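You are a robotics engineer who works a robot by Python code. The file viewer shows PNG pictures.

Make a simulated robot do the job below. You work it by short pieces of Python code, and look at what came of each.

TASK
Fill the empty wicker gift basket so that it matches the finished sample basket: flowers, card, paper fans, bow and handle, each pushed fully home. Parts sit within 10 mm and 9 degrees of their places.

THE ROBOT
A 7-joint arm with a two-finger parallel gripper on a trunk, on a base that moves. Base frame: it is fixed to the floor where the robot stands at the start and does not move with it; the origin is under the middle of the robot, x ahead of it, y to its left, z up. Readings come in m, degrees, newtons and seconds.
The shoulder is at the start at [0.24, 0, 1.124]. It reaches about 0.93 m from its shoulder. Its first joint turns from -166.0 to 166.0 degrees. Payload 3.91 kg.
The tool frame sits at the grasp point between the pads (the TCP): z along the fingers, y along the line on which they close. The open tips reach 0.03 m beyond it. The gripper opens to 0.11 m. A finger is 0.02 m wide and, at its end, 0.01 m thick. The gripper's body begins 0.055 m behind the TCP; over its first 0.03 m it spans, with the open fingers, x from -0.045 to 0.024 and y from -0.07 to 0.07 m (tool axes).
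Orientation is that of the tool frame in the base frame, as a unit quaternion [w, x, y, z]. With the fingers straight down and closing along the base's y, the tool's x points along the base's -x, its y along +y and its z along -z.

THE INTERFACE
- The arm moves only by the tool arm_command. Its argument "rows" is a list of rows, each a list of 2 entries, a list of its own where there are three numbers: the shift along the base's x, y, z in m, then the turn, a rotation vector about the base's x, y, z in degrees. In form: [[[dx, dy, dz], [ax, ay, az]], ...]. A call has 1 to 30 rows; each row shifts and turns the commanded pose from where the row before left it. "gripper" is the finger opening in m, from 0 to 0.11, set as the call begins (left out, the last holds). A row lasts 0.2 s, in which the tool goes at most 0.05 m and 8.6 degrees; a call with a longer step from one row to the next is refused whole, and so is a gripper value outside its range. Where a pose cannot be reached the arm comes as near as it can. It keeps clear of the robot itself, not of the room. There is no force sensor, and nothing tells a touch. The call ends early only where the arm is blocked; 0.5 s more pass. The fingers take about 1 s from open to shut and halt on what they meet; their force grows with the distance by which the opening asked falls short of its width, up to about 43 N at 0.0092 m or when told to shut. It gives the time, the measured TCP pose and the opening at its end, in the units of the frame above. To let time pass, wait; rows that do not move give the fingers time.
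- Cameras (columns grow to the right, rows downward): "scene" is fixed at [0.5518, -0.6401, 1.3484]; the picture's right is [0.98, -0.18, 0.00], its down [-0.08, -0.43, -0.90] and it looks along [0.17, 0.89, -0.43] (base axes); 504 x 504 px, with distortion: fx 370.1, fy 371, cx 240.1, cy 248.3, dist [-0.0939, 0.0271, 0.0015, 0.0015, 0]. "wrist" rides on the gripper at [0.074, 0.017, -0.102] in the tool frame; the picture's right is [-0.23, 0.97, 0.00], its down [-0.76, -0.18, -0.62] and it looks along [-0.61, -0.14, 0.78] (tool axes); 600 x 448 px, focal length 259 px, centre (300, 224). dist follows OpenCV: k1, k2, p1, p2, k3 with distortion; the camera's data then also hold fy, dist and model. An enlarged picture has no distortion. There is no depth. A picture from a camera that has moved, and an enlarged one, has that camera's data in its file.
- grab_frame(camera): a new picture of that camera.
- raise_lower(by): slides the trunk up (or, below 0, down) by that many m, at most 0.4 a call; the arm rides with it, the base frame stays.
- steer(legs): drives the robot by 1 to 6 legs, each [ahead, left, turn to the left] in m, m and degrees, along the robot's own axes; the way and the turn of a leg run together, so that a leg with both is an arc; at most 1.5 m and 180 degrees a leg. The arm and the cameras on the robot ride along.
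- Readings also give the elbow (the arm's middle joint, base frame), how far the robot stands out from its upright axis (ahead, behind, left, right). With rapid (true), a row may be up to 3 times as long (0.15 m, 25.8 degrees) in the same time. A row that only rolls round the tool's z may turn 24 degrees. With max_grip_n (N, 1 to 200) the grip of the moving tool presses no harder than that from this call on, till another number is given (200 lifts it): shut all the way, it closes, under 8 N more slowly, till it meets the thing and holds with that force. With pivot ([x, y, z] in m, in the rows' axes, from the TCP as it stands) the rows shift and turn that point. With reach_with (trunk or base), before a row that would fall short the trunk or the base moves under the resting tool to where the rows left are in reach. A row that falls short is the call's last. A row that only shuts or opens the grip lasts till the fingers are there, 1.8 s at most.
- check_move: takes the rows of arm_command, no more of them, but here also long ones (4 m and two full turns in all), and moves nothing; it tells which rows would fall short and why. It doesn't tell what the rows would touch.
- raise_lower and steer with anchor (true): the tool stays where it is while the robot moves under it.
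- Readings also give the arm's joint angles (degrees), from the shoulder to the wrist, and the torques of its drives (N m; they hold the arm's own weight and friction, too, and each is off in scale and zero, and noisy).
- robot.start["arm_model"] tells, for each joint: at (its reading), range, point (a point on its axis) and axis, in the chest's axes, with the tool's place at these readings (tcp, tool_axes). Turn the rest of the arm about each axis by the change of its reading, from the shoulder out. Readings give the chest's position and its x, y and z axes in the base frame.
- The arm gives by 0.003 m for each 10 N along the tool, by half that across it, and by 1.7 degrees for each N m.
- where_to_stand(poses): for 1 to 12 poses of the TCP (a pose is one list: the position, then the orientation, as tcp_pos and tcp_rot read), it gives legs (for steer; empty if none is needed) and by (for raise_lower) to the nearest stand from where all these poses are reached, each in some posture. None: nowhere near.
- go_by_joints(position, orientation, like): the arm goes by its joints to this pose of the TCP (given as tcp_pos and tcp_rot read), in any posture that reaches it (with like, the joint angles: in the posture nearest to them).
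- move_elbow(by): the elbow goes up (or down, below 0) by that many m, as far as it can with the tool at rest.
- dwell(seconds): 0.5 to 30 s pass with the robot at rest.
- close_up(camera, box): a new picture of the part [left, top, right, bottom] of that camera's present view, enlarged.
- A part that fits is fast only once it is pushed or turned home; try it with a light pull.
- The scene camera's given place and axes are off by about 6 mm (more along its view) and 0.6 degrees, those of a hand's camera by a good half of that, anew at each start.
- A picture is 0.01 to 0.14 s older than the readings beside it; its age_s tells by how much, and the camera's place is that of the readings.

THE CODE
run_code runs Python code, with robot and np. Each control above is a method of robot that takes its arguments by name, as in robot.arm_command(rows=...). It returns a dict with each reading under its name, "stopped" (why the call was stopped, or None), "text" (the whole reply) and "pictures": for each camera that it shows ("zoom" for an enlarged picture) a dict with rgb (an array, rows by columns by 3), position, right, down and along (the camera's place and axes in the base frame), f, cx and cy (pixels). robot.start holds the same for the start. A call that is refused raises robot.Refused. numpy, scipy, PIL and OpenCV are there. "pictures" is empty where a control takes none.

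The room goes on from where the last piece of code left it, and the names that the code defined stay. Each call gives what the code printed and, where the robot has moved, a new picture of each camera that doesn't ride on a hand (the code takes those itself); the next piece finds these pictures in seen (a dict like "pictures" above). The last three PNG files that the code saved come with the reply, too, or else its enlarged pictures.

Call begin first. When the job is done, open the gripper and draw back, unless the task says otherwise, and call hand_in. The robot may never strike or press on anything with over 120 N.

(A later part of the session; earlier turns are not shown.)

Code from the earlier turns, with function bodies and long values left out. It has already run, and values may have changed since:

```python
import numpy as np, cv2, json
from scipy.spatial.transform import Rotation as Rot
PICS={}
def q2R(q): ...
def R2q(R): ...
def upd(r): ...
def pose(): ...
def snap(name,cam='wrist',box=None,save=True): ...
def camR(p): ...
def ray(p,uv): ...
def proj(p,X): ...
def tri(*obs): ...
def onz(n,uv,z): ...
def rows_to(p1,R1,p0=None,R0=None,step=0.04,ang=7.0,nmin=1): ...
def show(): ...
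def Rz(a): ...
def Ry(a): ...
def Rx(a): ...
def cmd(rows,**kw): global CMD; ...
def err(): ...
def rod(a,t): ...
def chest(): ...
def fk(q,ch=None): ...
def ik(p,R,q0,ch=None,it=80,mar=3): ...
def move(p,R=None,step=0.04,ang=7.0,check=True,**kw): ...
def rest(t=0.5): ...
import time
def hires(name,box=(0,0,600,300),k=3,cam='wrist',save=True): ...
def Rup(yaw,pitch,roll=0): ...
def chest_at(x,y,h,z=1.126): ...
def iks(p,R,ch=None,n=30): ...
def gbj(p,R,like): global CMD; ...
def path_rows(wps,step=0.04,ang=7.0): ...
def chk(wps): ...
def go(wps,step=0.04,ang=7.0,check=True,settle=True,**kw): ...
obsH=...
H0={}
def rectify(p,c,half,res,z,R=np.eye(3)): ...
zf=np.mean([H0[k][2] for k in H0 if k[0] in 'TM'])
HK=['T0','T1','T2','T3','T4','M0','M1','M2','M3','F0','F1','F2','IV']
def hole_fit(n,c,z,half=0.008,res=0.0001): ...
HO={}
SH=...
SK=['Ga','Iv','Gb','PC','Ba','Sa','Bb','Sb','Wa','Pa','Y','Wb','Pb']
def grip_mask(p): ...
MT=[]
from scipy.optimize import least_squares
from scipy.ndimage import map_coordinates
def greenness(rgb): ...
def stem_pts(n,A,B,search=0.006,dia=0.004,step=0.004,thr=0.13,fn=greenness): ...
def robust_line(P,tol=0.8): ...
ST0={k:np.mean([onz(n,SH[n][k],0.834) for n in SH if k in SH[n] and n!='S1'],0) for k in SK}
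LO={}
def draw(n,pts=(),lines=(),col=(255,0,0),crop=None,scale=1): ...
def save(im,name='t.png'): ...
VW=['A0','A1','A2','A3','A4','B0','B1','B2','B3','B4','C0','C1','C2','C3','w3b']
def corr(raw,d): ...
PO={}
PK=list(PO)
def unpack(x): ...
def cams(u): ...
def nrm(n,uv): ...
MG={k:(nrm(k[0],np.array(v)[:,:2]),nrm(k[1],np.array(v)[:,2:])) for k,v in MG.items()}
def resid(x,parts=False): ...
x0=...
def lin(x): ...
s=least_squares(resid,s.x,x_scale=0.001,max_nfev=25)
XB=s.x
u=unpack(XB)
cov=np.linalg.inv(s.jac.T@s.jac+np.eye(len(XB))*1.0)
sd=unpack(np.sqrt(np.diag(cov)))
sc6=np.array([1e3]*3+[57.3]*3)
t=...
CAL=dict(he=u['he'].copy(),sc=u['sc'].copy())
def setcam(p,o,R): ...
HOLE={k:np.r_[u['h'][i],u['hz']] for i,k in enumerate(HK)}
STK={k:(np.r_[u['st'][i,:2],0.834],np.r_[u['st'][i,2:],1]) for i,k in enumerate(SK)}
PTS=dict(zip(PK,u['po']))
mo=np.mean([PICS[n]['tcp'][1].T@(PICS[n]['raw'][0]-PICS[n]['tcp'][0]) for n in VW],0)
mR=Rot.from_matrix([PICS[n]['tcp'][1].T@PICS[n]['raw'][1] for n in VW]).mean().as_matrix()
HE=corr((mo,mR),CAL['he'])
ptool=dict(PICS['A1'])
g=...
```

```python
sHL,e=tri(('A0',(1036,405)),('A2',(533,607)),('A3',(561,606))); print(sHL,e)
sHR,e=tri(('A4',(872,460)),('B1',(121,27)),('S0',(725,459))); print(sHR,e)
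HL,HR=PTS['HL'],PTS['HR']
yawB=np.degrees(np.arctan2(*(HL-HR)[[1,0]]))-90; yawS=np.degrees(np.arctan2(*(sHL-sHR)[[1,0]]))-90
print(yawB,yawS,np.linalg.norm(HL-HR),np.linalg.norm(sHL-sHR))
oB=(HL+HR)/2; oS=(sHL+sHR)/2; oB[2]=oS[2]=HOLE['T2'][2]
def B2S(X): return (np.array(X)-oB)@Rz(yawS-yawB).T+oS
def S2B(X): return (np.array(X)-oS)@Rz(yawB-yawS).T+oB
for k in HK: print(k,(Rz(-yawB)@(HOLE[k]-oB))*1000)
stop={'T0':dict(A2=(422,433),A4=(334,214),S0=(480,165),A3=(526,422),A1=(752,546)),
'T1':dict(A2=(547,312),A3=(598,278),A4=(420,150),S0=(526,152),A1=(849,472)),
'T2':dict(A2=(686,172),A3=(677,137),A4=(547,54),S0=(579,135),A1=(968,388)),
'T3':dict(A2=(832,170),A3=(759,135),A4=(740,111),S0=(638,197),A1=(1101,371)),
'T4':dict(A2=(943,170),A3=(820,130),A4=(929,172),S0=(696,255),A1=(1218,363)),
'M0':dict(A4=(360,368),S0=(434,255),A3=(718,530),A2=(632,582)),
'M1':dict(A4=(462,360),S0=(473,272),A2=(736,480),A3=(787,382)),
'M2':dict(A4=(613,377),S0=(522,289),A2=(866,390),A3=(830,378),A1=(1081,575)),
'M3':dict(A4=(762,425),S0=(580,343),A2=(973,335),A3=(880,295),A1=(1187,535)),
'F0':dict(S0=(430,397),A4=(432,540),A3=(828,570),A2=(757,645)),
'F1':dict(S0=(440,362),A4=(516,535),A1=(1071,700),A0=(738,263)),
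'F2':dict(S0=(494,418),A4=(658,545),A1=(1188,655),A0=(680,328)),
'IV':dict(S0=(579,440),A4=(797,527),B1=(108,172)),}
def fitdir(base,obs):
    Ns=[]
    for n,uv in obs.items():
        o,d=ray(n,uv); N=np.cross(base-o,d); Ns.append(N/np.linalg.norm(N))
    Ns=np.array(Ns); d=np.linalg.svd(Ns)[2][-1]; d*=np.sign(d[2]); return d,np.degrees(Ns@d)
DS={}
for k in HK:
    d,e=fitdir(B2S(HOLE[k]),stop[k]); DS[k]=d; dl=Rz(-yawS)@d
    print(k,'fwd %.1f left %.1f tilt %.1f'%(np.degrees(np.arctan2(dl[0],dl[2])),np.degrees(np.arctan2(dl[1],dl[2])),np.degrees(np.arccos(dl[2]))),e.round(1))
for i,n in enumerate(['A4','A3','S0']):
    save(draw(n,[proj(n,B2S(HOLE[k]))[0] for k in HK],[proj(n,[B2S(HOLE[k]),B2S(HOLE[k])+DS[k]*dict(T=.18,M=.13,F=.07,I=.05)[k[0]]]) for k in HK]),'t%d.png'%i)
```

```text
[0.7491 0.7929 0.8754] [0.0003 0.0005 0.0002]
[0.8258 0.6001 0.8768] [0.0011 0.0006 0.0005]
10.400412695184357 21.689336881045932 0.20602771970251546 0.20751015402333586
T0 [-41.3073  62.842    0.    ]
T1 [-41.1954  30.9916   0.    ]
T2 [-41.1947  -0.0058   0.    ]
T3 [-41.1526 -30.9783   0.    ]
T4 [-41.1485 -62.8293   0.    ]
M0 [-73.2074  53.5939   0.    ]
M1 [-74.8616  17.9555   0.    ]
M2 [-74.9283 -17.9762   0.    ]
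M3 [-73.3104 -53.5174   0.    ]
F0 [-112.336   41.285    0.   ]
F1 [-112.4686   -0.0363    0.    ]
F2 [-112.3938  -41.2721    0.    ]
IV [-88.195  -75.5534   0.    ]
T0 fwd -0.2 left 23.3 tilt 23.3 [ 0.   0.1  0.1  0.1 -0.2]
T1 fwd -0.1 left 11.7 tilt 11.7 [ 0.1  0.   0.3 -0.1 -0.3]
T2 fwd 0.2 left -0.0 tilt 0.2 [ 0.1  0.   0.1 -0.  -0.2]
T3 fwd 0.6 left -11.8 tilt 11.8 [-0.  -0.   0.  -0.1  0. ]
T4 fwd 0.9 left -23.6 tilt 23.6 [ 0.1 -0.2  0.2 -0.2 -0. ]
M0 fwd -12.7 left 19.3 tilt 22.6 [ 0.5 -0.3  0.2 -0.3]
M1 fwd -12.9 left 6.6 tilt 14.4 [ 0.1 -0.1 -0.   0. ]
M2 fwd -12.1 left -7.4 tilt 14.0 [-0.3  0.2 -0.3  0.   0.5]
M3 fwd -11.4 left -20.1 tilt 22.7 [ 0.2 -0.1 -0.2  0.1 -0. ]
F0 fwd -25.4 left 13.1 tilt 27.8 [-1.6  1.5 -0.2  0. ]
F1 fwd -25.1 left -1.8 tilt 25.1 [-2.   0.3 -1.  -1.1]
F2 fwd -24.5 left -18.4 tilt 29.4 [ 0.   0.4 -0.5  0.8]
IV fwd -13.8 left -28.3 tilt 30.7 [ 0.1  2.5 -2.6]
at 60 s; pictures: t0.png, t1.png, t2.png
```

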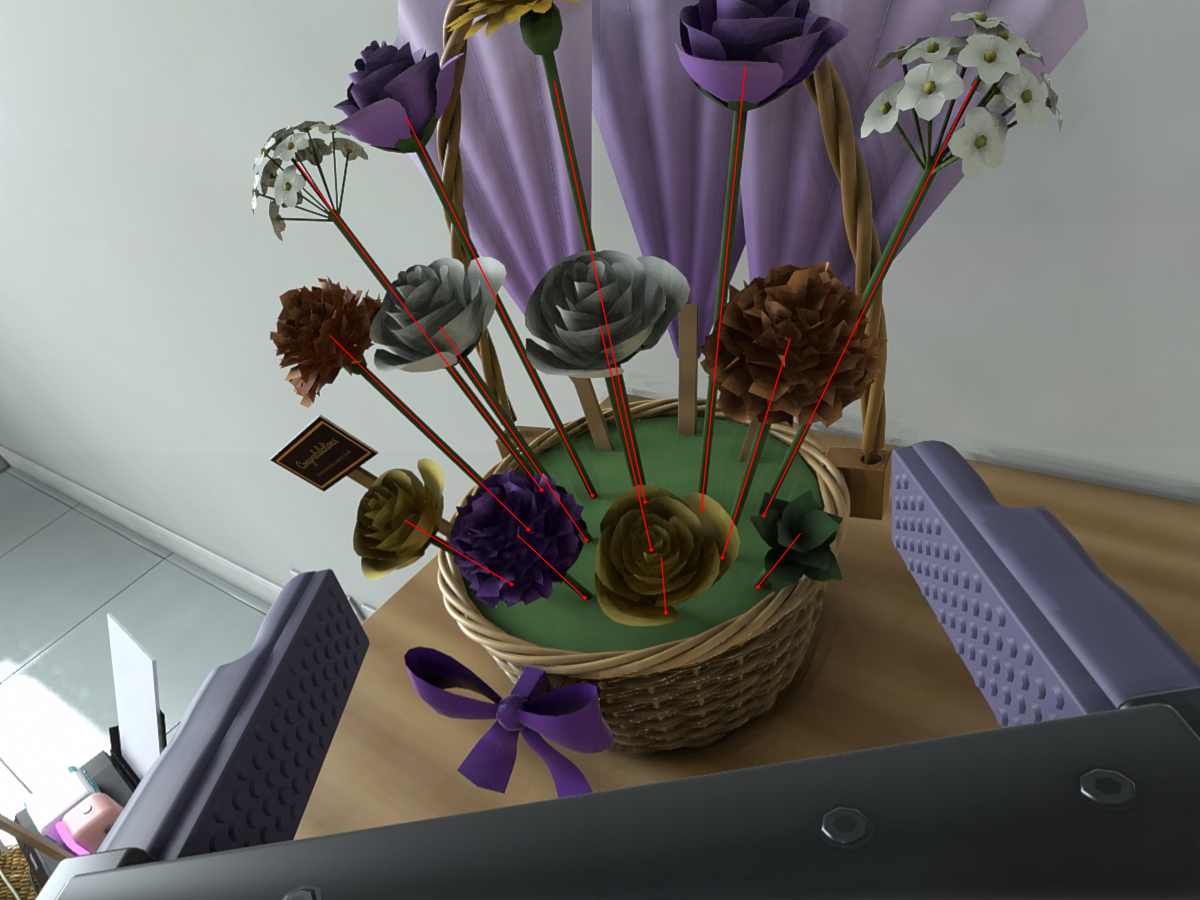

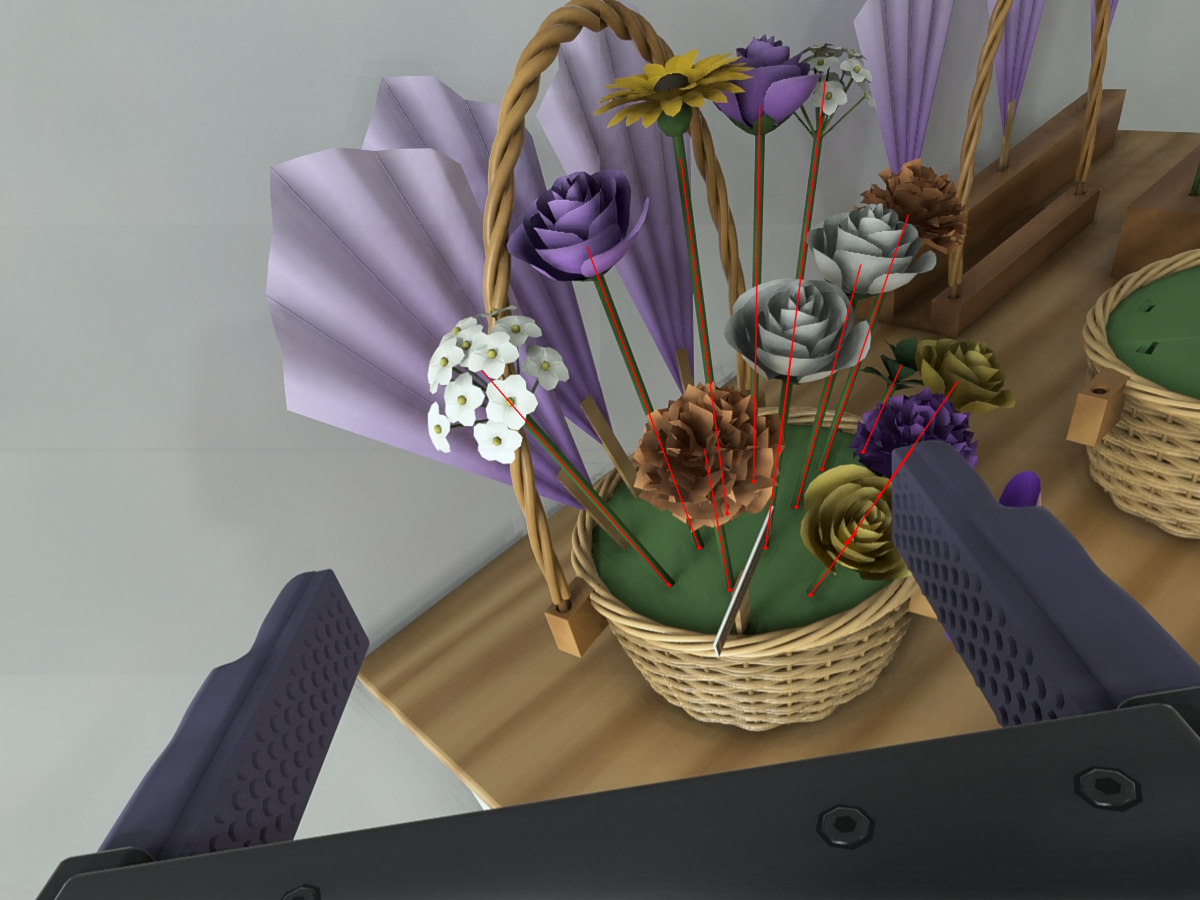

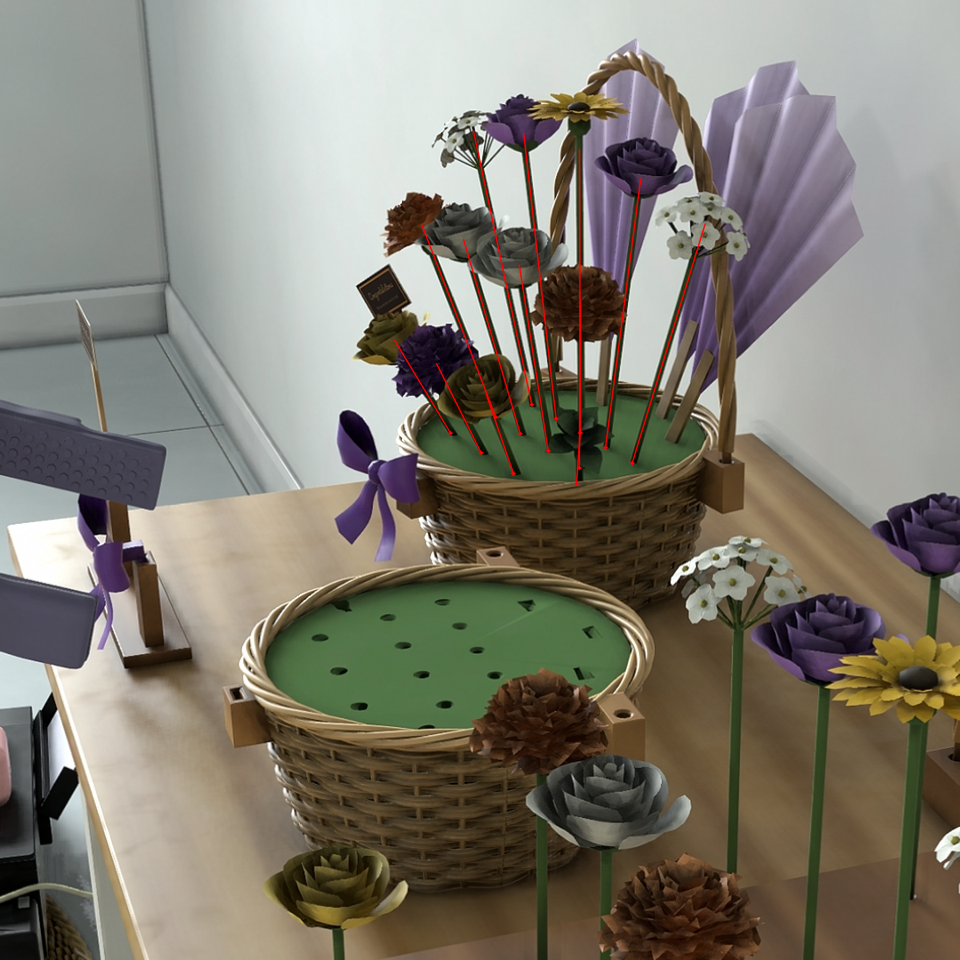

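```python
def dark_pts(n,A,B,search=0.0025,dia=0.004,step=0.003):
    # centre of a dark/green band of the stem's width, by paired colour edges
    p=PICS[n] if isinstance(n,str) else n
    A=np.array(A);B=np.array(B); L=np.linalg.norm(B-A); out=[]; H,W=p['rgb'].shape[:2]
    for t in np.linspace(0,1,max(3,int(L/step))):
        X=A+t*(B-A)
        if (X-p['position'])@p['along']<0.03: continue
        u0,u1=proj(p,[X,X+(B-A)/L*0.001]); d=(u1-u0)/np.linalg.norm(u1-u0); nn=np.array([-d[1],d[0]])
        v=X-p['position']; side=np.cross(v,B-A); side/=np.linalg.norm(side); sc=abs((proj(p,X+side*0.001)[0]-u0)@nn)/0.001
        s=np.arange(-(search+dia)*sc,(search+dia)*sc,0.25)
        P=u0+s[:,None,None]*nn+np.array([-2,-1,0,1,2])[None,:,None]*d
        if P.min()<1 or P[...,0].max()>W-2 or P[...,1].max()>H-2: continue
        col=np.stack([map_coordinates(p['rgb'][...,c],[P[...,1],P[...,0]],order=1,output=np.float32).mean(1) for c in range(3)],-1)
        gr=np.linalg.norm(np.gradient(col,axis=0),axis=1)*4; g=greenness(col); best=None
        for w in (0.9,0.95,1.0,1.05):
            h=int(round(dia*w*sc*2)); idx=np.arange(h+6,len(s)-h-6)
            for i in idx:
                if abs(s[i])>search*sc: continue
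                scv=min(gr[i-h],gr[i+h])
                if scv>5 and (best is None or scv>best[0]) and g[i-h+7:i+h-6].min()>0.14: best=(scv,i,h)
        if best:
            _,i,h=best
            def edge(i):
                j=np.arange(i-5,i+6); w_=gr[j]**2; return (s[j]*w_).sum()/w_.sum()
            e0,e1=edge(i-h),edge(i+h); out.append([*(u0+(e0+e1)/2*nn),(e1-e0)/sc,t])
    return np.array(out).reshape(-1,4)
Ls=dict(T=.165,M=.11,F=.05,I=.035)
SO={}
for n in ['A0','A1','A2','A3','A4','S0','B1','B4']:
    s_=''
    for k in HK:
        b=B2S(HOLE[k]); P=robust_line(dark_pts(n,b+DS[k]*0.003,b+DS[k]*Ls[k[0]]),0.6)
        if P is not None: SO[(n,k)]=P; s_+=' %s:%d'%(k,len(P))
    print(n,s_)
HLOC={k:Rz(-yawB)@(HOLE[k]-oB) for k in HK}
grp={'T0':('a',1),'T4':('a',-1),'T1':('b',1),'T3':('b',-1),'T2':('c',0),'M0':('d',1),'M3':('d',-1),'M1':('e',1),'M2':('e',-1),'F0':('f',1),'F2':('f',-1),'F1':('g',0),'IV':('h',-1)}
G='abcdefgh'
def smodel(x):
    R=Rz(x[2]); o=np.array([x[0],x[1],oS[2]]); out={}
    for k,(g,sg) in grp.items():
        a=x[3+4*G.index(g):7+4*G.index(g)]; b=HLOC[k]+[a[0],a[1]*sg,0]; d=np.array([a[2],a[3]*sg,1]); out[k]=(b,d/np.linalg.norm(d),o+R@b,R@d)
    return out
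def sres(x):
    m=smodel(x); r=[]
    for (n,k),P in SO.items():
        p=PICS[n]; N=np.cross(m[k][2]-p['position'],m[k][3])@camR(p)
        r.append(nrm(n,P[:,:2])@N/np.hypot(N[0],N[1])*p['f']/0.7/np.sqrt(max(1,len(P)/4)))
    a=x[3:].reshape(-1,4)
    return np.r_[np.concatenate(r),a[:,:2].ravel()/0.0006,a[2,3],a[6,3]]
x0=np.r_[oS[:2],yawS,np.zeros(32)]
for k,(g,sg) in grp.items():
    d=Rz(-yawS)@DS[k]; x0[5+4*G.index(g):7+4*G.index(g)]=[d[0]/d[2],d[1]/d[2]*sg]
s2=least_squares(sres,x0,loss='cauchy',f_scale=0.7); m=smodel(s2.x); print(s2.x[:3],oS,np.median(abs(s2.fun)))
for k in HK:
    b,d=m[k][:2]; print(k,(b*1000).round(1),((b-HLOC[k])*1000).round(1),'fwd %.2f left %.2f'%(np.degrees(np.arctan2(d[0],d[2])),np.degrees(np.arctan2(d[1],d[2]))),'focus',((b-d*0.15/d[2])*1000).round(1))
```

```text
A0  T0:41 T1:38 T2:24 T3:46 T4:29 M2:16 F2:12
A1  T0:25 T1:23 T2:30 T3:30 T4:23 M0:20 M1:23 M2:16 M3:25 F2:4
A2  T0:18 T1:38 T2:22 T3:35 T4:26 M0:18 M1:19 M2:20 M3:18 F1:4
A3  T0:47 T1:24 T2:27 T3:23 T4:23 M0:17 M1:7 M2:16 M3:17 F0:7
A4  T0:33 T1:43 T2:16 T3:38 T4:22 M0:23 M1:21 M2:18 M3:16 F1:7
S0  T0:28 T1:29 T2:33 T3:43 T4:50 M0:16 M1:22 M2:34 M3:15 F0:8 F1:6 F2:14
B1  T4:8 M3:11
B4 
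[ 0.7883  0.6971 22.4493] [0.7874 0.6965 0.8695] 0.19053017125432078
T0 [-41.6  61.8   0. ] [-0.3 -1.1  0. ] fwd -0.07 left 23.72 focus [ -41.5   -4.1 -150. ]
T1 [-41.6  30.    0. ] [-0.4 -1.   0. ] fwd -0.05 left 12.13 focus [ -41.5   -2.2 -150. ]
T2 [-41.3  -0.    0. ] [-0.1  0.   0. ] fwd -0.17 left 0.00 focus [ -40.9   -0.  -150. ]
T3 [-41.6 -30.    0. ] [-0.4  1.   0. ] fwd -0.05 left -12.13 focus [ -41.4    2.2 -150. ]
T4 [-41.5 -61.8   0. ] [-0.3  1.1  0. ] fwd -0.07 left -23.72 focus [ -41.3    4.1 -150. ]
M0 [-73.2  52.8   0. ] [-0.  -0.8  0. ] fwd -12.69 left 20.41 focus [ -39.5   -3.  -150. ]
M1 [-74.4  17.2   0. ] [ 0.5 -0.8  0. ] fwd -13.39 left 7.43 focus [ -38.7   -2.4 -150. ]
M2 [-74.5 -17.2   0. ] [0.5 0.8 0. ] fwd -13.39 left -7.43 focus [ -38.8    2.4 -150. ]
M3 [-73.4 -52.7   0. ] [-0.   0.8  0. ] fwd -12.69 left -20.41 focus [ -39.6    3.1 -150. ]
F0 [-112.1   41.1    0. ] [ 0.3 -0.2  0. ] fwd -26.08 left 15.52 focus [ -38.7   -0.5 -150. ]
F1 [-111.7   -0.     0. ] [0.7 0.  0. ] fwd -27.69 left -0.00 focus [ -33.   -0. -150.]
F2 [-112.1  -41.1    0. ] [0.3 0.2 0. ] fwd -26.08 left -15.52 focus [ -38.7    0.5 -150. ]
IV [-88.2 -75.6   0. ] [0. 0. 0.] fwd -69.29 left 70.39 focus [ 308.5 -496.5 -150. ]
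at 60 s; pictures: none, as the robot has not moved
```

```python
def fmodel(x):
    R=Rz(x[2]); o=np.array([x[0],x[1],oS[2]]); out={}; F=np.array([-0.0412+x[4],0,-x[3]])
    for k in HK:
        v=HLOC[k]-np.array([-0.0412,0,0]); b=HLOC[k]-v*x[5]; d=b-F; d/=np.linalg.norm(d); out[k]=(b,d,o+R@b,R@d)
    return out
def fres(x,pr=False):
    m=fmodel(x); r=[]
    for (n,k),P in SO.items():
        p=PICS[n]; N=np.cross(m[k][2]-p['position'],m[k][3])@camR(p)
        e=nrm(n,P[:,:2])@N/np.hypot(N[0],N[1])*p['f']
        if pr and k[0]=='F': print(n,k,e.round(1))
        r.append(e/0.7/np.sqrt(max(1,len(P)/4)))
    return np.concatenate(r)
s3=least_squares(fres,np.r_[s2.x[:3],0.14,0,0.01],loss='cauchy',f_scale=0.7); print(s3.x,np.median(abs(s3.fun))); fres(s3.x,True)
FM=fmodel(s3.x)
for k in HK:
    b,d=FM[k][:2]; print(k,(b*1000).round(1),'fwd %.2f left %.2f'%(np.degrees(np.arctan2(d[0],d[2])),np.degrees(np.arctan2(d[1],d[2]))))
ims=[]
for n,k,h in [('A4','IV',90),('B1','IV',120),('S0','IV',60),('A3','IV',70),('S0','F2',70),('S0','F1',70),('A4','F0',90),('A3','F0',90)]:
    b,d=FM[k][2:]; uv=proj(n,[b,b+d*0.05]); c=uv.mean(0).astype(int); c=np.maximum(c,h)
    im=draw(n,[uv[0]],[uv],crop=(c[0]-h,c[1]-h,c[0]+h,c[1]+h),scale=200/h); ims.append((255*(im[:400,:400]/255.)**0.6).astype(np.uint8))
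save(np.vstack([np.hstack(ims[:4]),np.hstack(ims[4:])]))
def along(n,uv,b,d):
    o,r=ray(n,uv); A=np.array([d,-r]).T; t=np.linalg.lstsq(A,o-b,rcond=None)[0]; return t[0]
for k in ['T0','T1','T2','T3','T4','M0']:
    print(k,{n:round(along(n,uv,*FM[k][2:])*1000) for n,uv in stop[k].items()})
for k,n,uv in [('Wa','C3',(243,219)),('Wb','C3',(790,22)),('Wb','C2',(874,143)),('Pa','C3',(427,111)),('Pb','C2',(361,192)),('Y','C2',(668,107)),('Ba','C3',(316,412)),('Sa','C3',(518,321)),('Sb','C3',(905,170))]:
    print(k,n,round(along(n,uv,*STK[k])*1000-1.3))
```

```text
[ 0.7879  0.6969 22.428   0.1424  0.0001  0.0146] 0.26242553212833214
A0 F2 [ 0.5  0.4  0.3  0.2  0.4  0.3  0.6  0.5  0.1 -0.2 -0.1 -0.2]
A1 F2 [ 6.3  3.9  4.  -0.2]
A2 F1 [-0.3 -1.3 -1.3 -1.4]
A3 F0 [0.5 0.5 0.6 0.5 0.4 0.6 0.8]
A4 F1 [-0.7 -0.8 -0.8 -0.9 -0.9 -1.  -1. ]
S0 F0 [-0.3 -0.4 -0.2 -0.7 -1.2 -1.1 -0.5 -0.5]
S0 F1 [ 0.1  0.  -0.  -0.  -0.  -0.1]
S0 F2 [ 0.1  0.1  0.   0.   0.   0.  -0.  -0.1 -0.1 -0.2 -0.2 -0.2 -0.3 -0.4]
T0 [-41.3  61.9   0. ] fwd -0.09 left 23.51
T1 [-41.2  30.5   0. ] fwd -0.04 left 12.11
T2 [-41.2  -0.    0. ] fwd -0.04 left -0.00
T3 [-41.2 -30.5   0. ] fwd -0.03 left -12.10
T4 [-41.1 -61.9   0. ] fwd -0.03 left -23.50
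M0 [-72.7  52.8   0. ] fwd -12.54 left 20.35
M1 [-74.4  17.7   0. ] fwd -13.16 left 7.08
M2 [-74.4 -17.7   0. ] fwd -13.18 left -7.09
M3 [-72.8 -52.7   0. ] fwd -12.57 left -20.33
F0 [-111.3   40.7    0. ] fwd -26.25 left 15.95
F1 [-111.4   -0.     0. ] fwd -26.29 left -0.01
F2 [-111.4  -40.7    0. ] fwd -26.27 left -15.94
IV [-87.5 -74.4   0. ] fwd -18.06 left -27.61
T0 {'A2': 158, 'A4': 158, 'S0': 158, 'A3': 151, 'A1': 151}
T1 {'A2': 168, 'A3': 167, 'A4': 169, 'S0': 169, 'A1': 163}
T2 {'A2': 187, 'A3': 188, 'A4': 188, 'S0': 188, 'A1': 181}
T3 {'A2': 169, 'A3': 169, 'A4': 168, 'S0': 169, 'A1': 167}
T4 {'A2': 158, 'A3': 160, 'A4': 155, 'S0': 158, 'A1': 158}
M0 {'A4': 113, 'S0': 110, 'A3': 66, 'A2': 78}
Wa C3 142
Wb C3 142
Wb C2 142
Pa C3 154
Pb C2 154
Y C2 173
Ba C3 97
Sa C3 101
Sb C3 102
at 60 s; pictures: t.png
```

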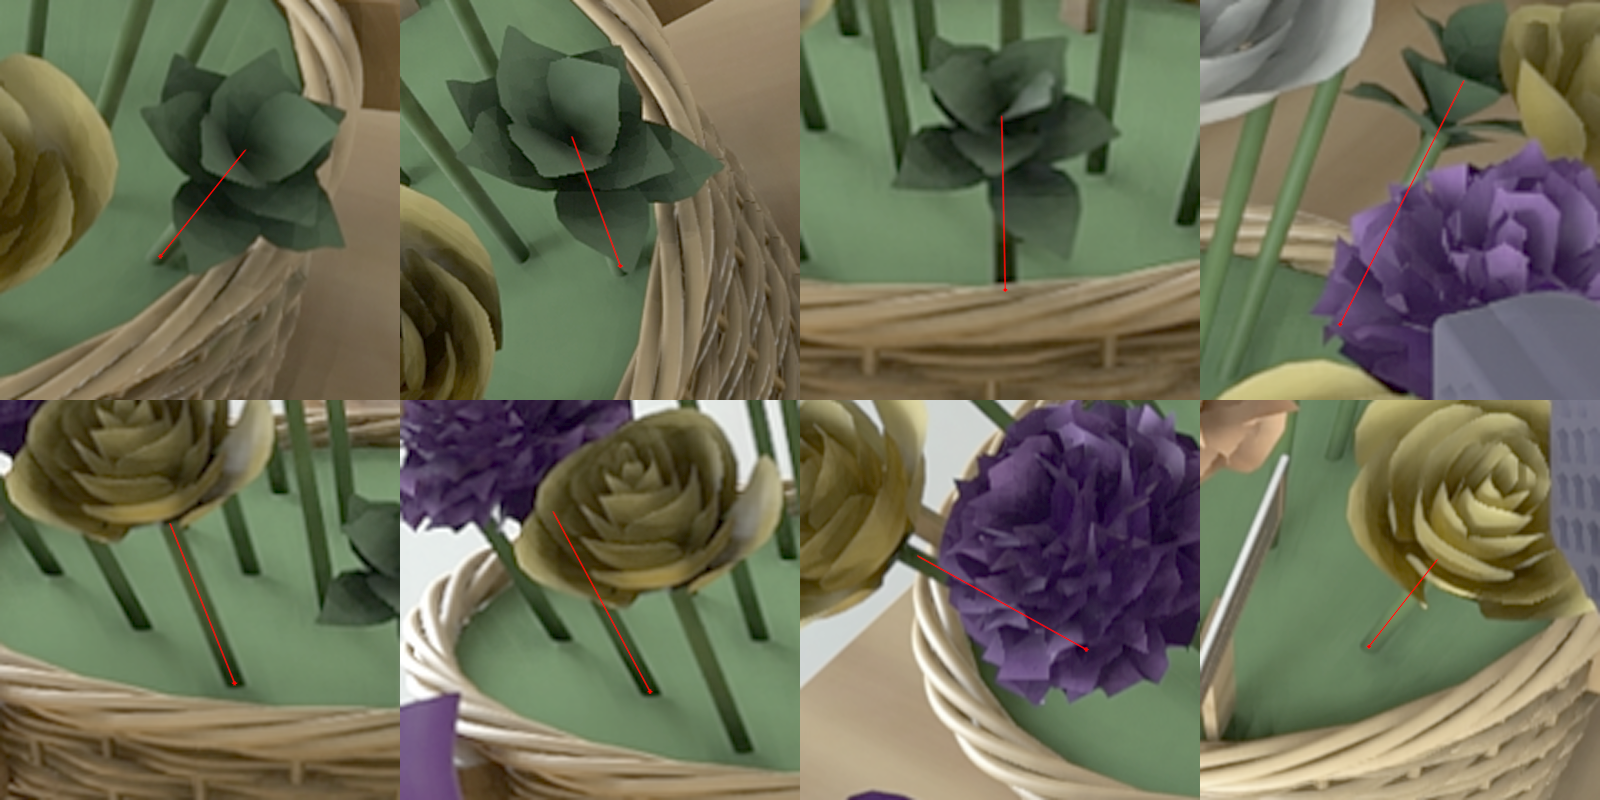

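```python
yawS=s3.x[2]; oS=np.array([s3.x[0],s3.x[1],oB[2]])
TG={k:(oB+Rz(yawB)@FM[k][0],Rz(yawB)@FM[k][1]) for k in HK}
_hires=hires
def hires(name,box=(0,0,600,300),k=3,cam='wrist',save=True):
    p=_hires(name,box,k,cam,save)
    p['raw']=(np.array(p['position']),Rot.from_matrix(camR(p)).as_matrix())
    setcam(p,*corr(p['raw'],CAL['he' if cam=='wrist' else 'sc'])); return p
def zoom(name,cam,box,save=True):
    p=snap(name,cam,box,save); p['cx']-=0.5; p['cy']-=0.5
    p['raw']=(np.array(p['position']),Rot.from_matrix(camR(p)).as_matrix())
    setcam(p,*corr(p['raw'],CAL['he' if cam=='wrist' else 'sc'])); return p
SC=dict(PICS['s0']); setcam(SC,*corr(SC['raw'],CAL['sc']))
def zoom_at(name,X,w=84,save=True):
    c=proj(SC,X).mean(0); l,t=np.clip(c-w/2,0,504-w); return zoom(name,'scene',[l,t,l+w,t+w],save)
def ortho(p,o,ax,ay,rx,ry,res=0.0005,grid=0.01):
    a=np.arange(rx[0],rx[1],res); b=np.arange(ry[1],ry[0],-res); A,B=np.meshgrid(a,b)
    uv=proj(p,o+A.reshape(-1,1)*ax+B.reshape(-1,1)*ay).reshape(*A.shape,2).astype(np.float32)
    if isinstance(p,str): p=PICS[p]
    im=cv2.remap(p['rgb'],uv[...,0],uv[...,1],cv2.INTER_CUBIC).copy()
    if grid:
        ov=im.copy()
        for v in np.arange(np.ceil(rx[0]/grid)*grid,rx[1],grid):
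            x=int(round((v-rx[0])/res)); major=abs(round(v/grid))%5==0; cv2.line(ov,(x,0),(x,im.shape[0]),(255,0,0) if major else (255,255,0),1)
            if major: cv2.putText(im,'%d'%round(v*1000),(x+2,12),0,0.45,(255,0,0),1); cv2.putText(ov,'%d'%round(v*1000),(x+2,12),0,0.45,(255,0,0),1)
        for v in np.arange(np.ceil(ry[0]/grid)*grid,ry[1],grid):
            y=int(round((ry[1]-v)/res)); major=abs(round(v/grid))%5==0; cv2.line(ov,(0,y),(im.shape[1],y),(255,0,0) if major else (255,255,0),1)
            if major: cv2.putText(im,'%d'%round(v*1000),(2,y-2),0,0.45,(255,0,0),1); cv2.putText(ov,'%d'%round(v*1000),(2,y-2),0,0.45,(255,0,0),1)
        im=cv2.addWeighted(im,0.72,ov,0.28,0)
    return im
go([([0.68,0.12,1.22],Rup(-3,0,-10))],gripper=0.02); show()
t,R=pose(); p=zoom_at('H0',t-R[:,2]*0.09,170,False); print(R.T@(SC['position']-t))
save(ortho(p,t,R[:,2],R[:,0],(-0.27,0.05),(-0.08,0.13),0.0003),'t0.png')
go([([0.68,0.12,1.22],Rup(-3,0,-100))]); show()
t,R=pose(); p=zoom_at('H1',t-R[:,2]*0.09,170,False); print(R.T@(SC['position']-t))
save(ortho(p,t,R[:,2],R[:,1],(-0.27,0.05),(-0.1,0.1),0.0003),'t1.png')
```

```text
t 62.1 tcp [0.6794, 0.1192, 1.2186] [0.083, 0.705, 0.043, 0.703] gap 0.0203 q [-24.8, 106.4, 88.8, 103.1, -15.4, -73.9, 77.1] elbow [0.3629, 0.4789, 1.2247] base [-0.2046, 0.355, 0.8] trunk [-0.639, 0.044] stopped None
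[-0.002   0.7786 -0.0864]
t 65.8 tcp [0.6807, 0.1209, 1.2186] [0.557, 0.467, 0.527, 0.44] gap 0.0203 q [-18.1, 77.9, 64.8, 102.9, 1.2, -77.7, 17.4] elbow [0.384, 0.443, 1.0562] base [-0.2046, 0.355, 0.8] trunk [-0.635, 0.048] stopped None
[-0.7805 -0.0008 -0.0869]
at 66 s; pictures: scene, t0.png, t1.png
```

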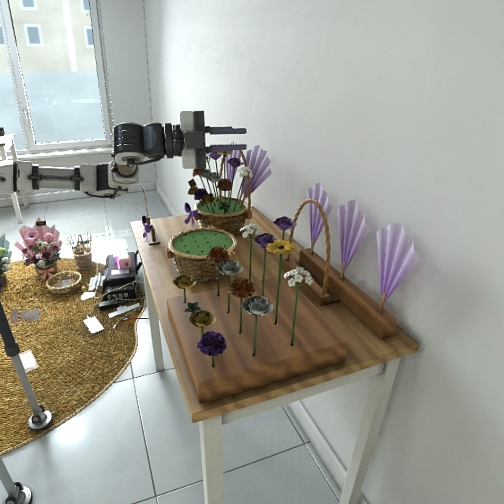

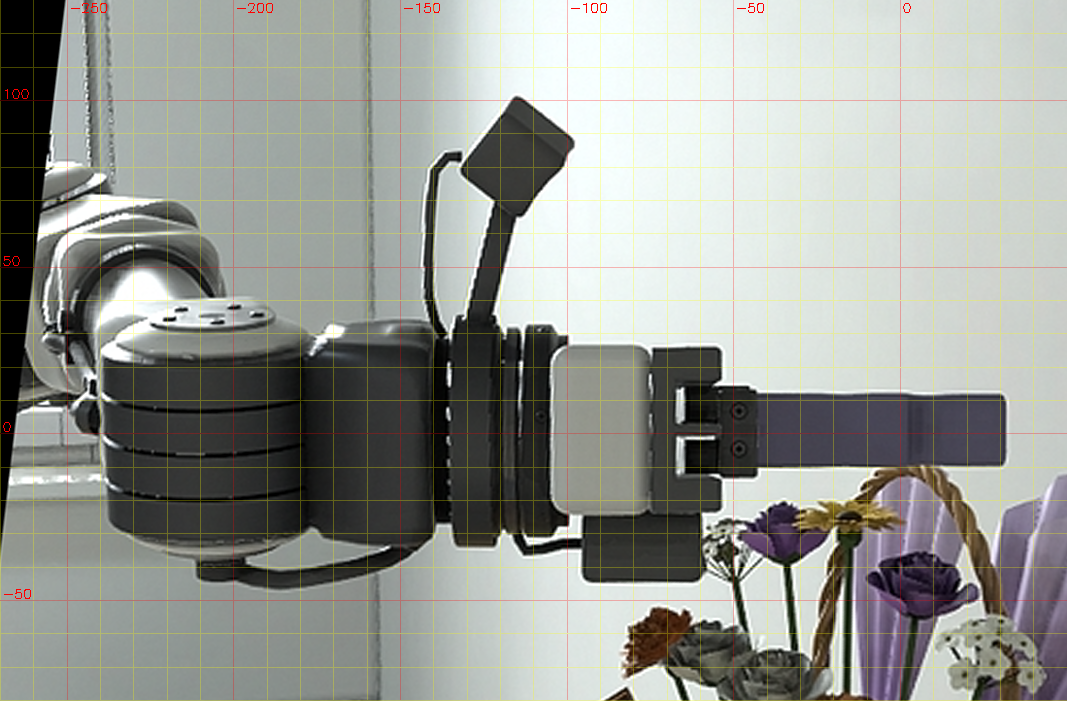

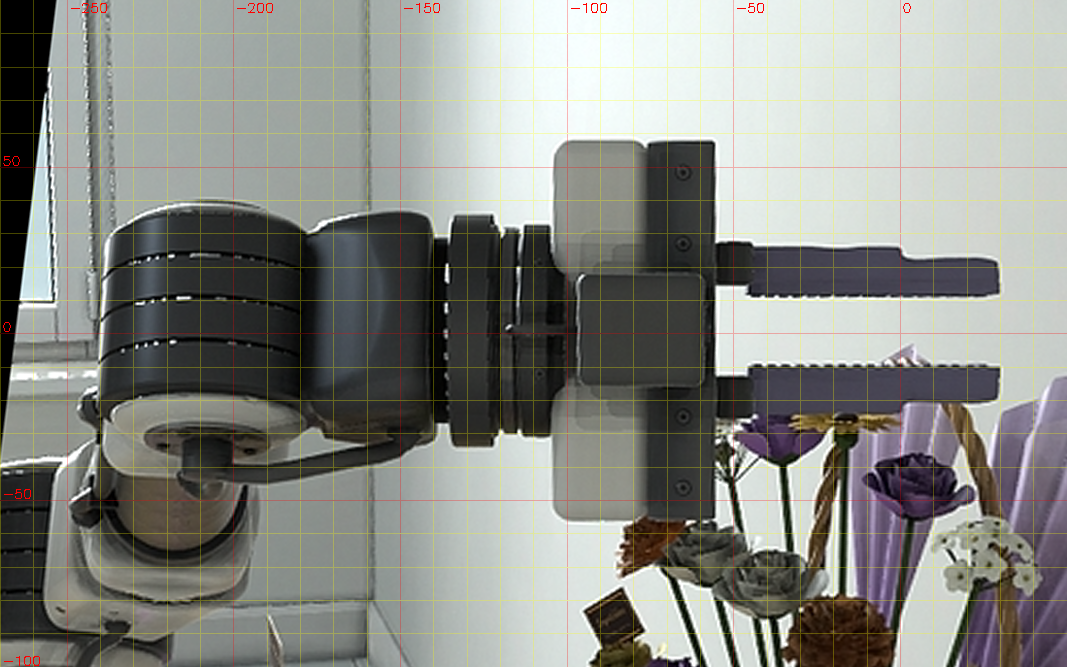

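```python
go([([0.64,0.12,1.2],Rup(0,20,0))]); show()
ims=[]
for k,n,z0 in [('Sb','C3',0.09),('Bb','C3',0.085),('Wb','C2',0.13),('Y','C2',0.16),('Pa','C3',0.14),('Gb','C3',0.0),('PC','C3',0.0),('Iv','C3',0.0)]:
    b=STK[k][0].copy(); b[2]=0.8353; v=b-PICS[n]['position']; v[2]=0; v/=np.linalg.norm(v); ax=np.array([v[1],-v[0],0])
    ims.append(ortho(n,b,ax,np.array([0,0,1.]),(-0.04,0.04),(z0-0.005,z0+0.085),0.0002)[:448,:398])
save(np.vstack([np.hstack(ims[:4]),np.hstack(ims[4:])]),'t0.png')
print('table',tri(('C1',(847,172)),('C2',(821,283))),tri(('A2',(412,590)),('A3',(358,668)),('A1',(779,558))))
save(ortho('B1',oB+[0,0,0.008],-Rz(yawB)[:,1],Rz(yawB)[:,0],(-0.13,0.13),(-0.18,0.07),0.0003),'t1.png')
save(ortho('w3b',oB+[0,0,0.005],-Rz(yawB)[:,1],Rz(yawB)[:,0],(-0.13,0.13),(-0.18,0.07),0.0003),'t2.png')
```

```text
t 69.8 tcp [0.6398, 0.1212, 1.1992] [0.003, 0.819, -0.002, 0.573] gap 0.0203 q [-24.5, 109.1, 82.3, 104.5, -41.1, -82.0, 95.4] elbow [0.3606, 0.4715, 1.2434] base [-0.2046, 0.355, 0.8] trunk [-0.635, 0.048] stopped None
table (array([ 1.093 , -0.0707,  0.7806]), array([0.001, 0.001])) (array([0.9161, 0.9085, 0.7769]), array([0.0013, 0.0036, 0.0042]))
at 70 s; pictures: scene, t0.png, t1.png, t2.png
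```

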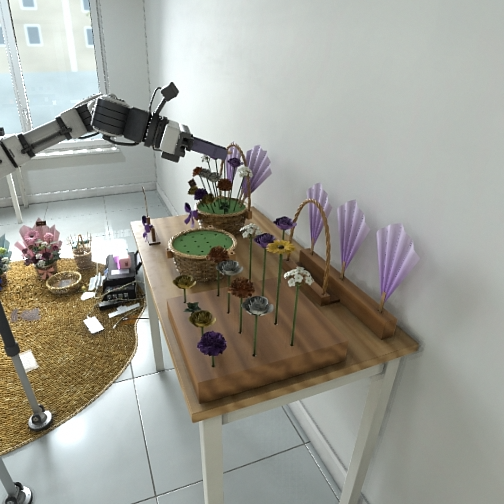

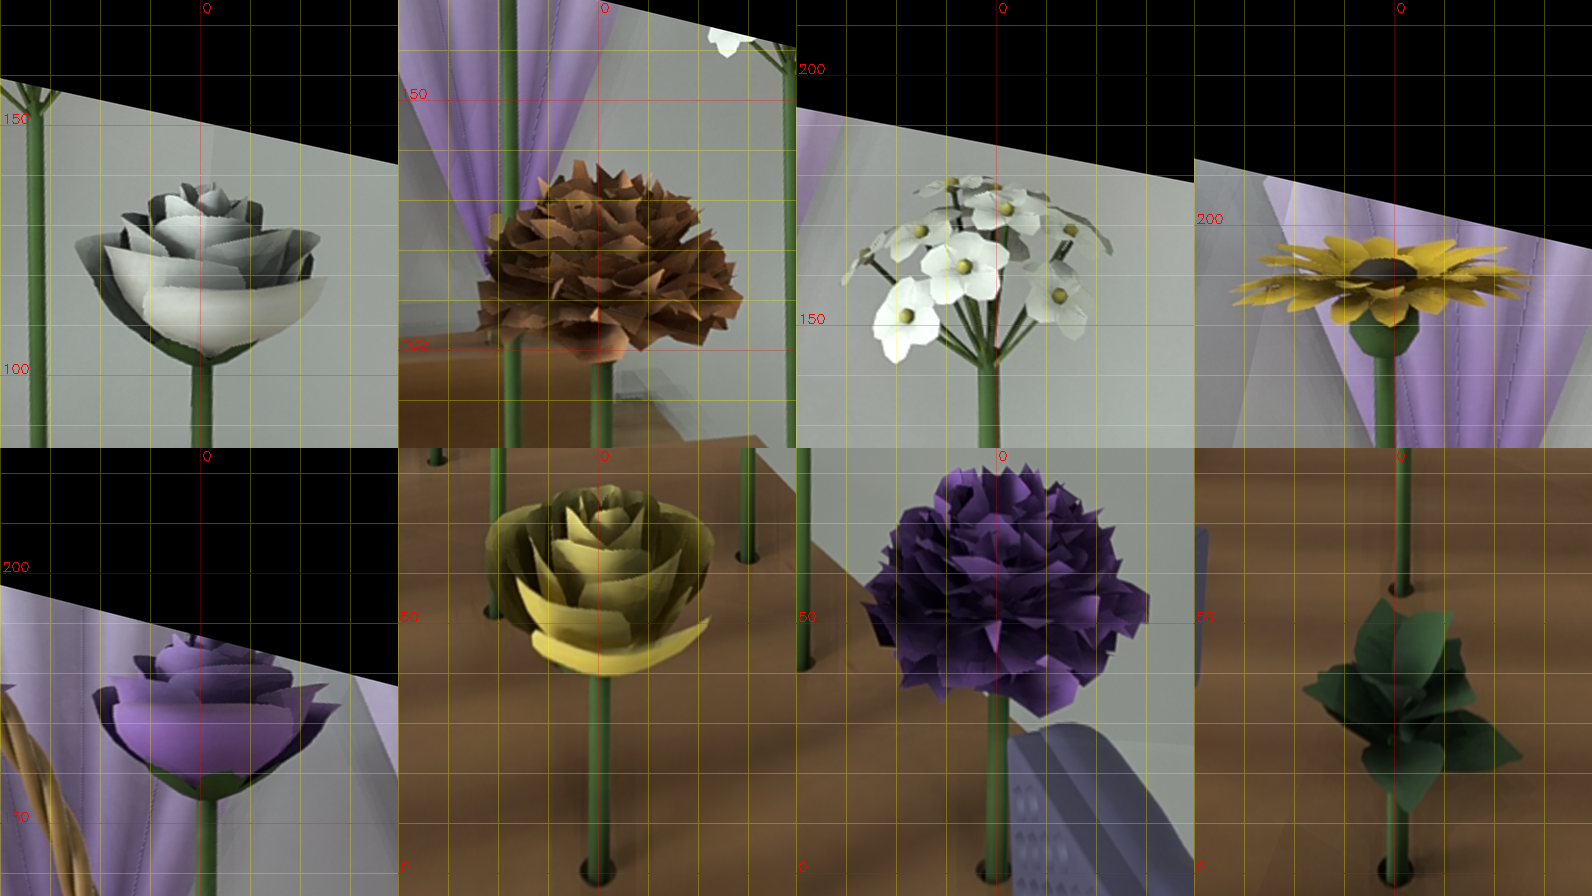

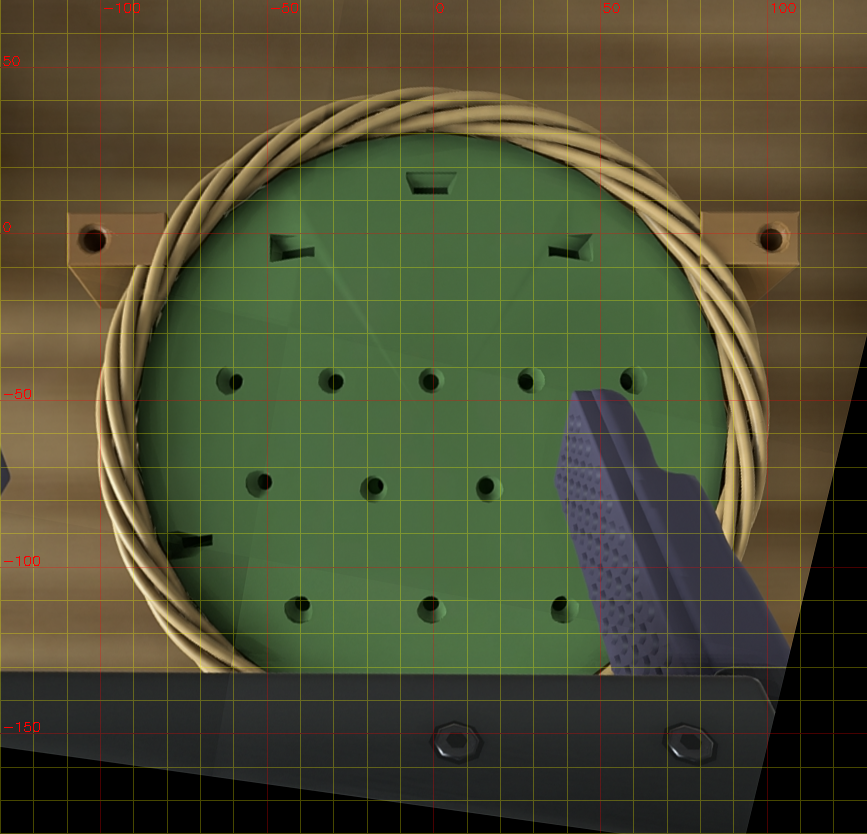

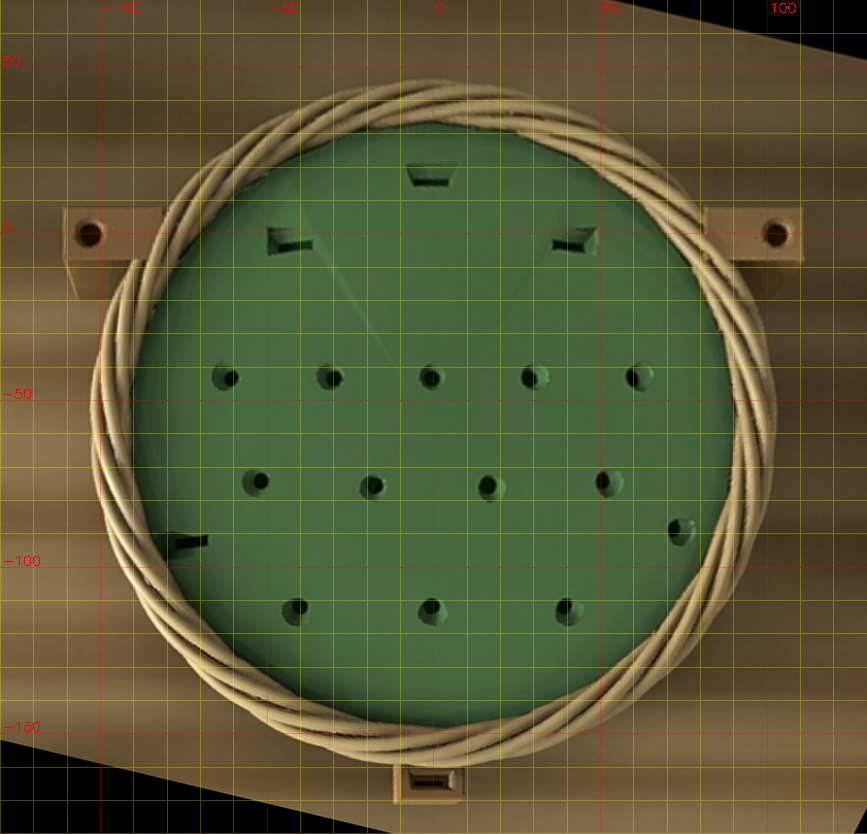

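```python
ZB=0.8353; ZT=0.780; ZF=oB[2]
RB=Rz(yawB)
def frame_z(d,hint=(1,0,0)):
    d=np.array(d,float)/np.linalg.norm(d); x=np.array(hint,float)-d*(d@np.array(hint,float)); x/=np.linalg.norm(x); return np.array([x,np.cross(d,x),d]).T
def revolve(prof,ds=0.004):
    P=[]
    for (r0,z0),(r1,z1) in zip(prof[:-1],prof[1:]):
        for t in np.linspace(0,1,max(2,int(np.hypot(r1-r0,z1-z0)/ds)+1)):
            r,z=r0+t*(r1-r0),z0+t*(z1-z0); a=np.linspace(0,2*np.pi,max(4,int(2*np.pi*r/ds)),endpoint=False)
            P.append(np.c_[r*np.cos(a),r*np.sin(a),np.full(len(a),z)])
    return np.vstack(P)
def boxpts(lo,hi,ds=0.005):
    g=[np.linspace(l,h,max(2,int((h-l)/ds)+1)) for l,h in zip(lo,hi)]; P=np.stack(np.meshgrid(*g,indexing='ij'),-1).reshape(-1,3)
    return P[((np.abs(P-lo)<1e-9)|(np.abs(P-hi)<1e-9)).any(1)]
mm=lambda a:np.array(a,float)/1000
HEADP=dict(rose=mm([(3,0),(16,5),(27,18),(27,26),(14,36),(0,37)]),carn=mm([(3,0),(5,5),(24,5),(28,14),(22,29),(10,38),(0,38)]),
 gyp=mm([(3,0),(25,7),(28,25),(14,39),(0,39)]),daisy=mm([(3,0),(7,3),(8,10),(30,10),(30,22),(0,22)]),ivy=mm([(3,0),(22,3),(22,14),(10,28),(0,28)]))
FL={'Wa':('gyp',.142),'Wb':('gyp',.142),'Pa':('rose',.154),'Pb':('rose',.154),'Y':('daisy',.173),'Ba':('carn',.097),'Bb':('carn',.097),'Sa':('rose',.102),'Sb':('rose',.102),'Ga':('rose',.045),'Gb':('rose',.045),'PC':('carn',.042),'Iv':('ivy',.022)}
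SAMP={'T0':'Wa','T4':'Wb','T1':'Pb','T3':'Pa','T2':'Y','M0':'Ba','M3':'Bb','M1':'Sa','M2':'Sb','F0':'Ga','F2':'Gb','F1':'PC','IV':'Iv'}
def head_pts(k,b,d,L): return b+(revolve(HEADP[FL[k][0]])+[0,0,L])@frame_z(d).T
def stem_cloud(b,d,L0,L): return b+revolve([(0.002,L0),(0.002,L)])@frame_z(d).T
def flower_pts(k,b,d,L): return np.vstack([head_pts(k,b,d,L),stem_cloud(b,d,0,L)])
def stock_line(k):
    b,d=STK[k]; b=b+d*(ZB-b[2]); return b,d/np.linalg.norm(d)
def basket_local():
    P=[revolve(mm([(76,-89),(95,-3),(103,3),(101,10),(96,12),(91,9),(89,0),(0,0)]),0.005)+[-0.057,0,0]]
    for sg in (1,-1): P.append(boxpts(mm([-8,81,-25]),mm([8,111,6]),0.004)*[1,sg,1])
    P.append(boxpts(mm([-172,-11,-25]),mm([-155,11,6]),0.004)); return np.vstack(P)
W={}
W['basket']=oB+basket_local()@RB.T
RS=Rz(yawS)
W['sample']=np.vstack([oS+basket_local()@RS.T]+[flower_pts(SAMP[k],*FM[k][2:],FL[SAMP[k]][1]+0.015) for k in HK]+[oS+boxpts(mm([-205,-45,-35]),mm([-160,45,45]))@RS.T,oS+boxpts(mm([-10,-160,0]),mm([130,160,270]),0.01)@RS.T])
RT=Rz(10.4)
for k in SK: W[k]=flower_pts(k,*stock_line(k),FL[k][1])
cb=PTS['blkBR']; 
for nm,uv in [('FR',(150,816)),('FL',(24,476))]: print(nm,RT.T@(onz('S1',uv,ZB)-cb))
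for nm,n,uv in [('tbl FR','S1',(122,950)),('tbl FL','S0',(8,526))]: print(nm,RT.T@(onz(n,uv,ZT)-cb))
print('handle stock',tri(('C1',(268,437)),('C3',(230,496)),('S1',(511,321))),tri(('C1',(549,369)),('C0',(517,482)),('S1',(655,458))))
print('handle top',tri(('C2',(292,58)),('C0',(215,198)),('S1',(603,82))))
print('fans',tri(('C1',(741,208)),('C2',(726,275)),('S1',(889,529))),tri(('C0',(425,444)),('S1',(728,398)),('C2',(520,329))),tri(('C0',(245,598)),('C2',(335,375)),('S1',(607,297))))
```

```text
FR [-0.3288  0.      0.0001]
FL [-0.3293  0.2888  0.0001]
tbl FR [-0.3496 -0.0201 -0.0552]
tbl FL [-0.3488  0.9684 -0.0552]
handle stock (array([0.8945, 0.3322, 0.808 ]), array([0.0009, 0.0011, 0.0011])) (array([0.9314, 0.1295, 0.808 ]), array([0.0008, 0.0009, 0.0002]))
handle top (array([0.9058, 0.215 , 1.0374]), array([0.0061, 0.0022, 0.0057]))
fans (array([1.0237, 0.0021, 0.83  ]), array([0.0009, 0.0003, 0.0007])) (array([0.9942, 0.1608, 0.8301]), array([0.0013, 0.0009, 0.0018])) (array([0.9665, 0.3177, 0.8293]), array([0.0014, 0.0011, 0.0003]))
at 70 s; pictures: none, as the robot has not moved
```

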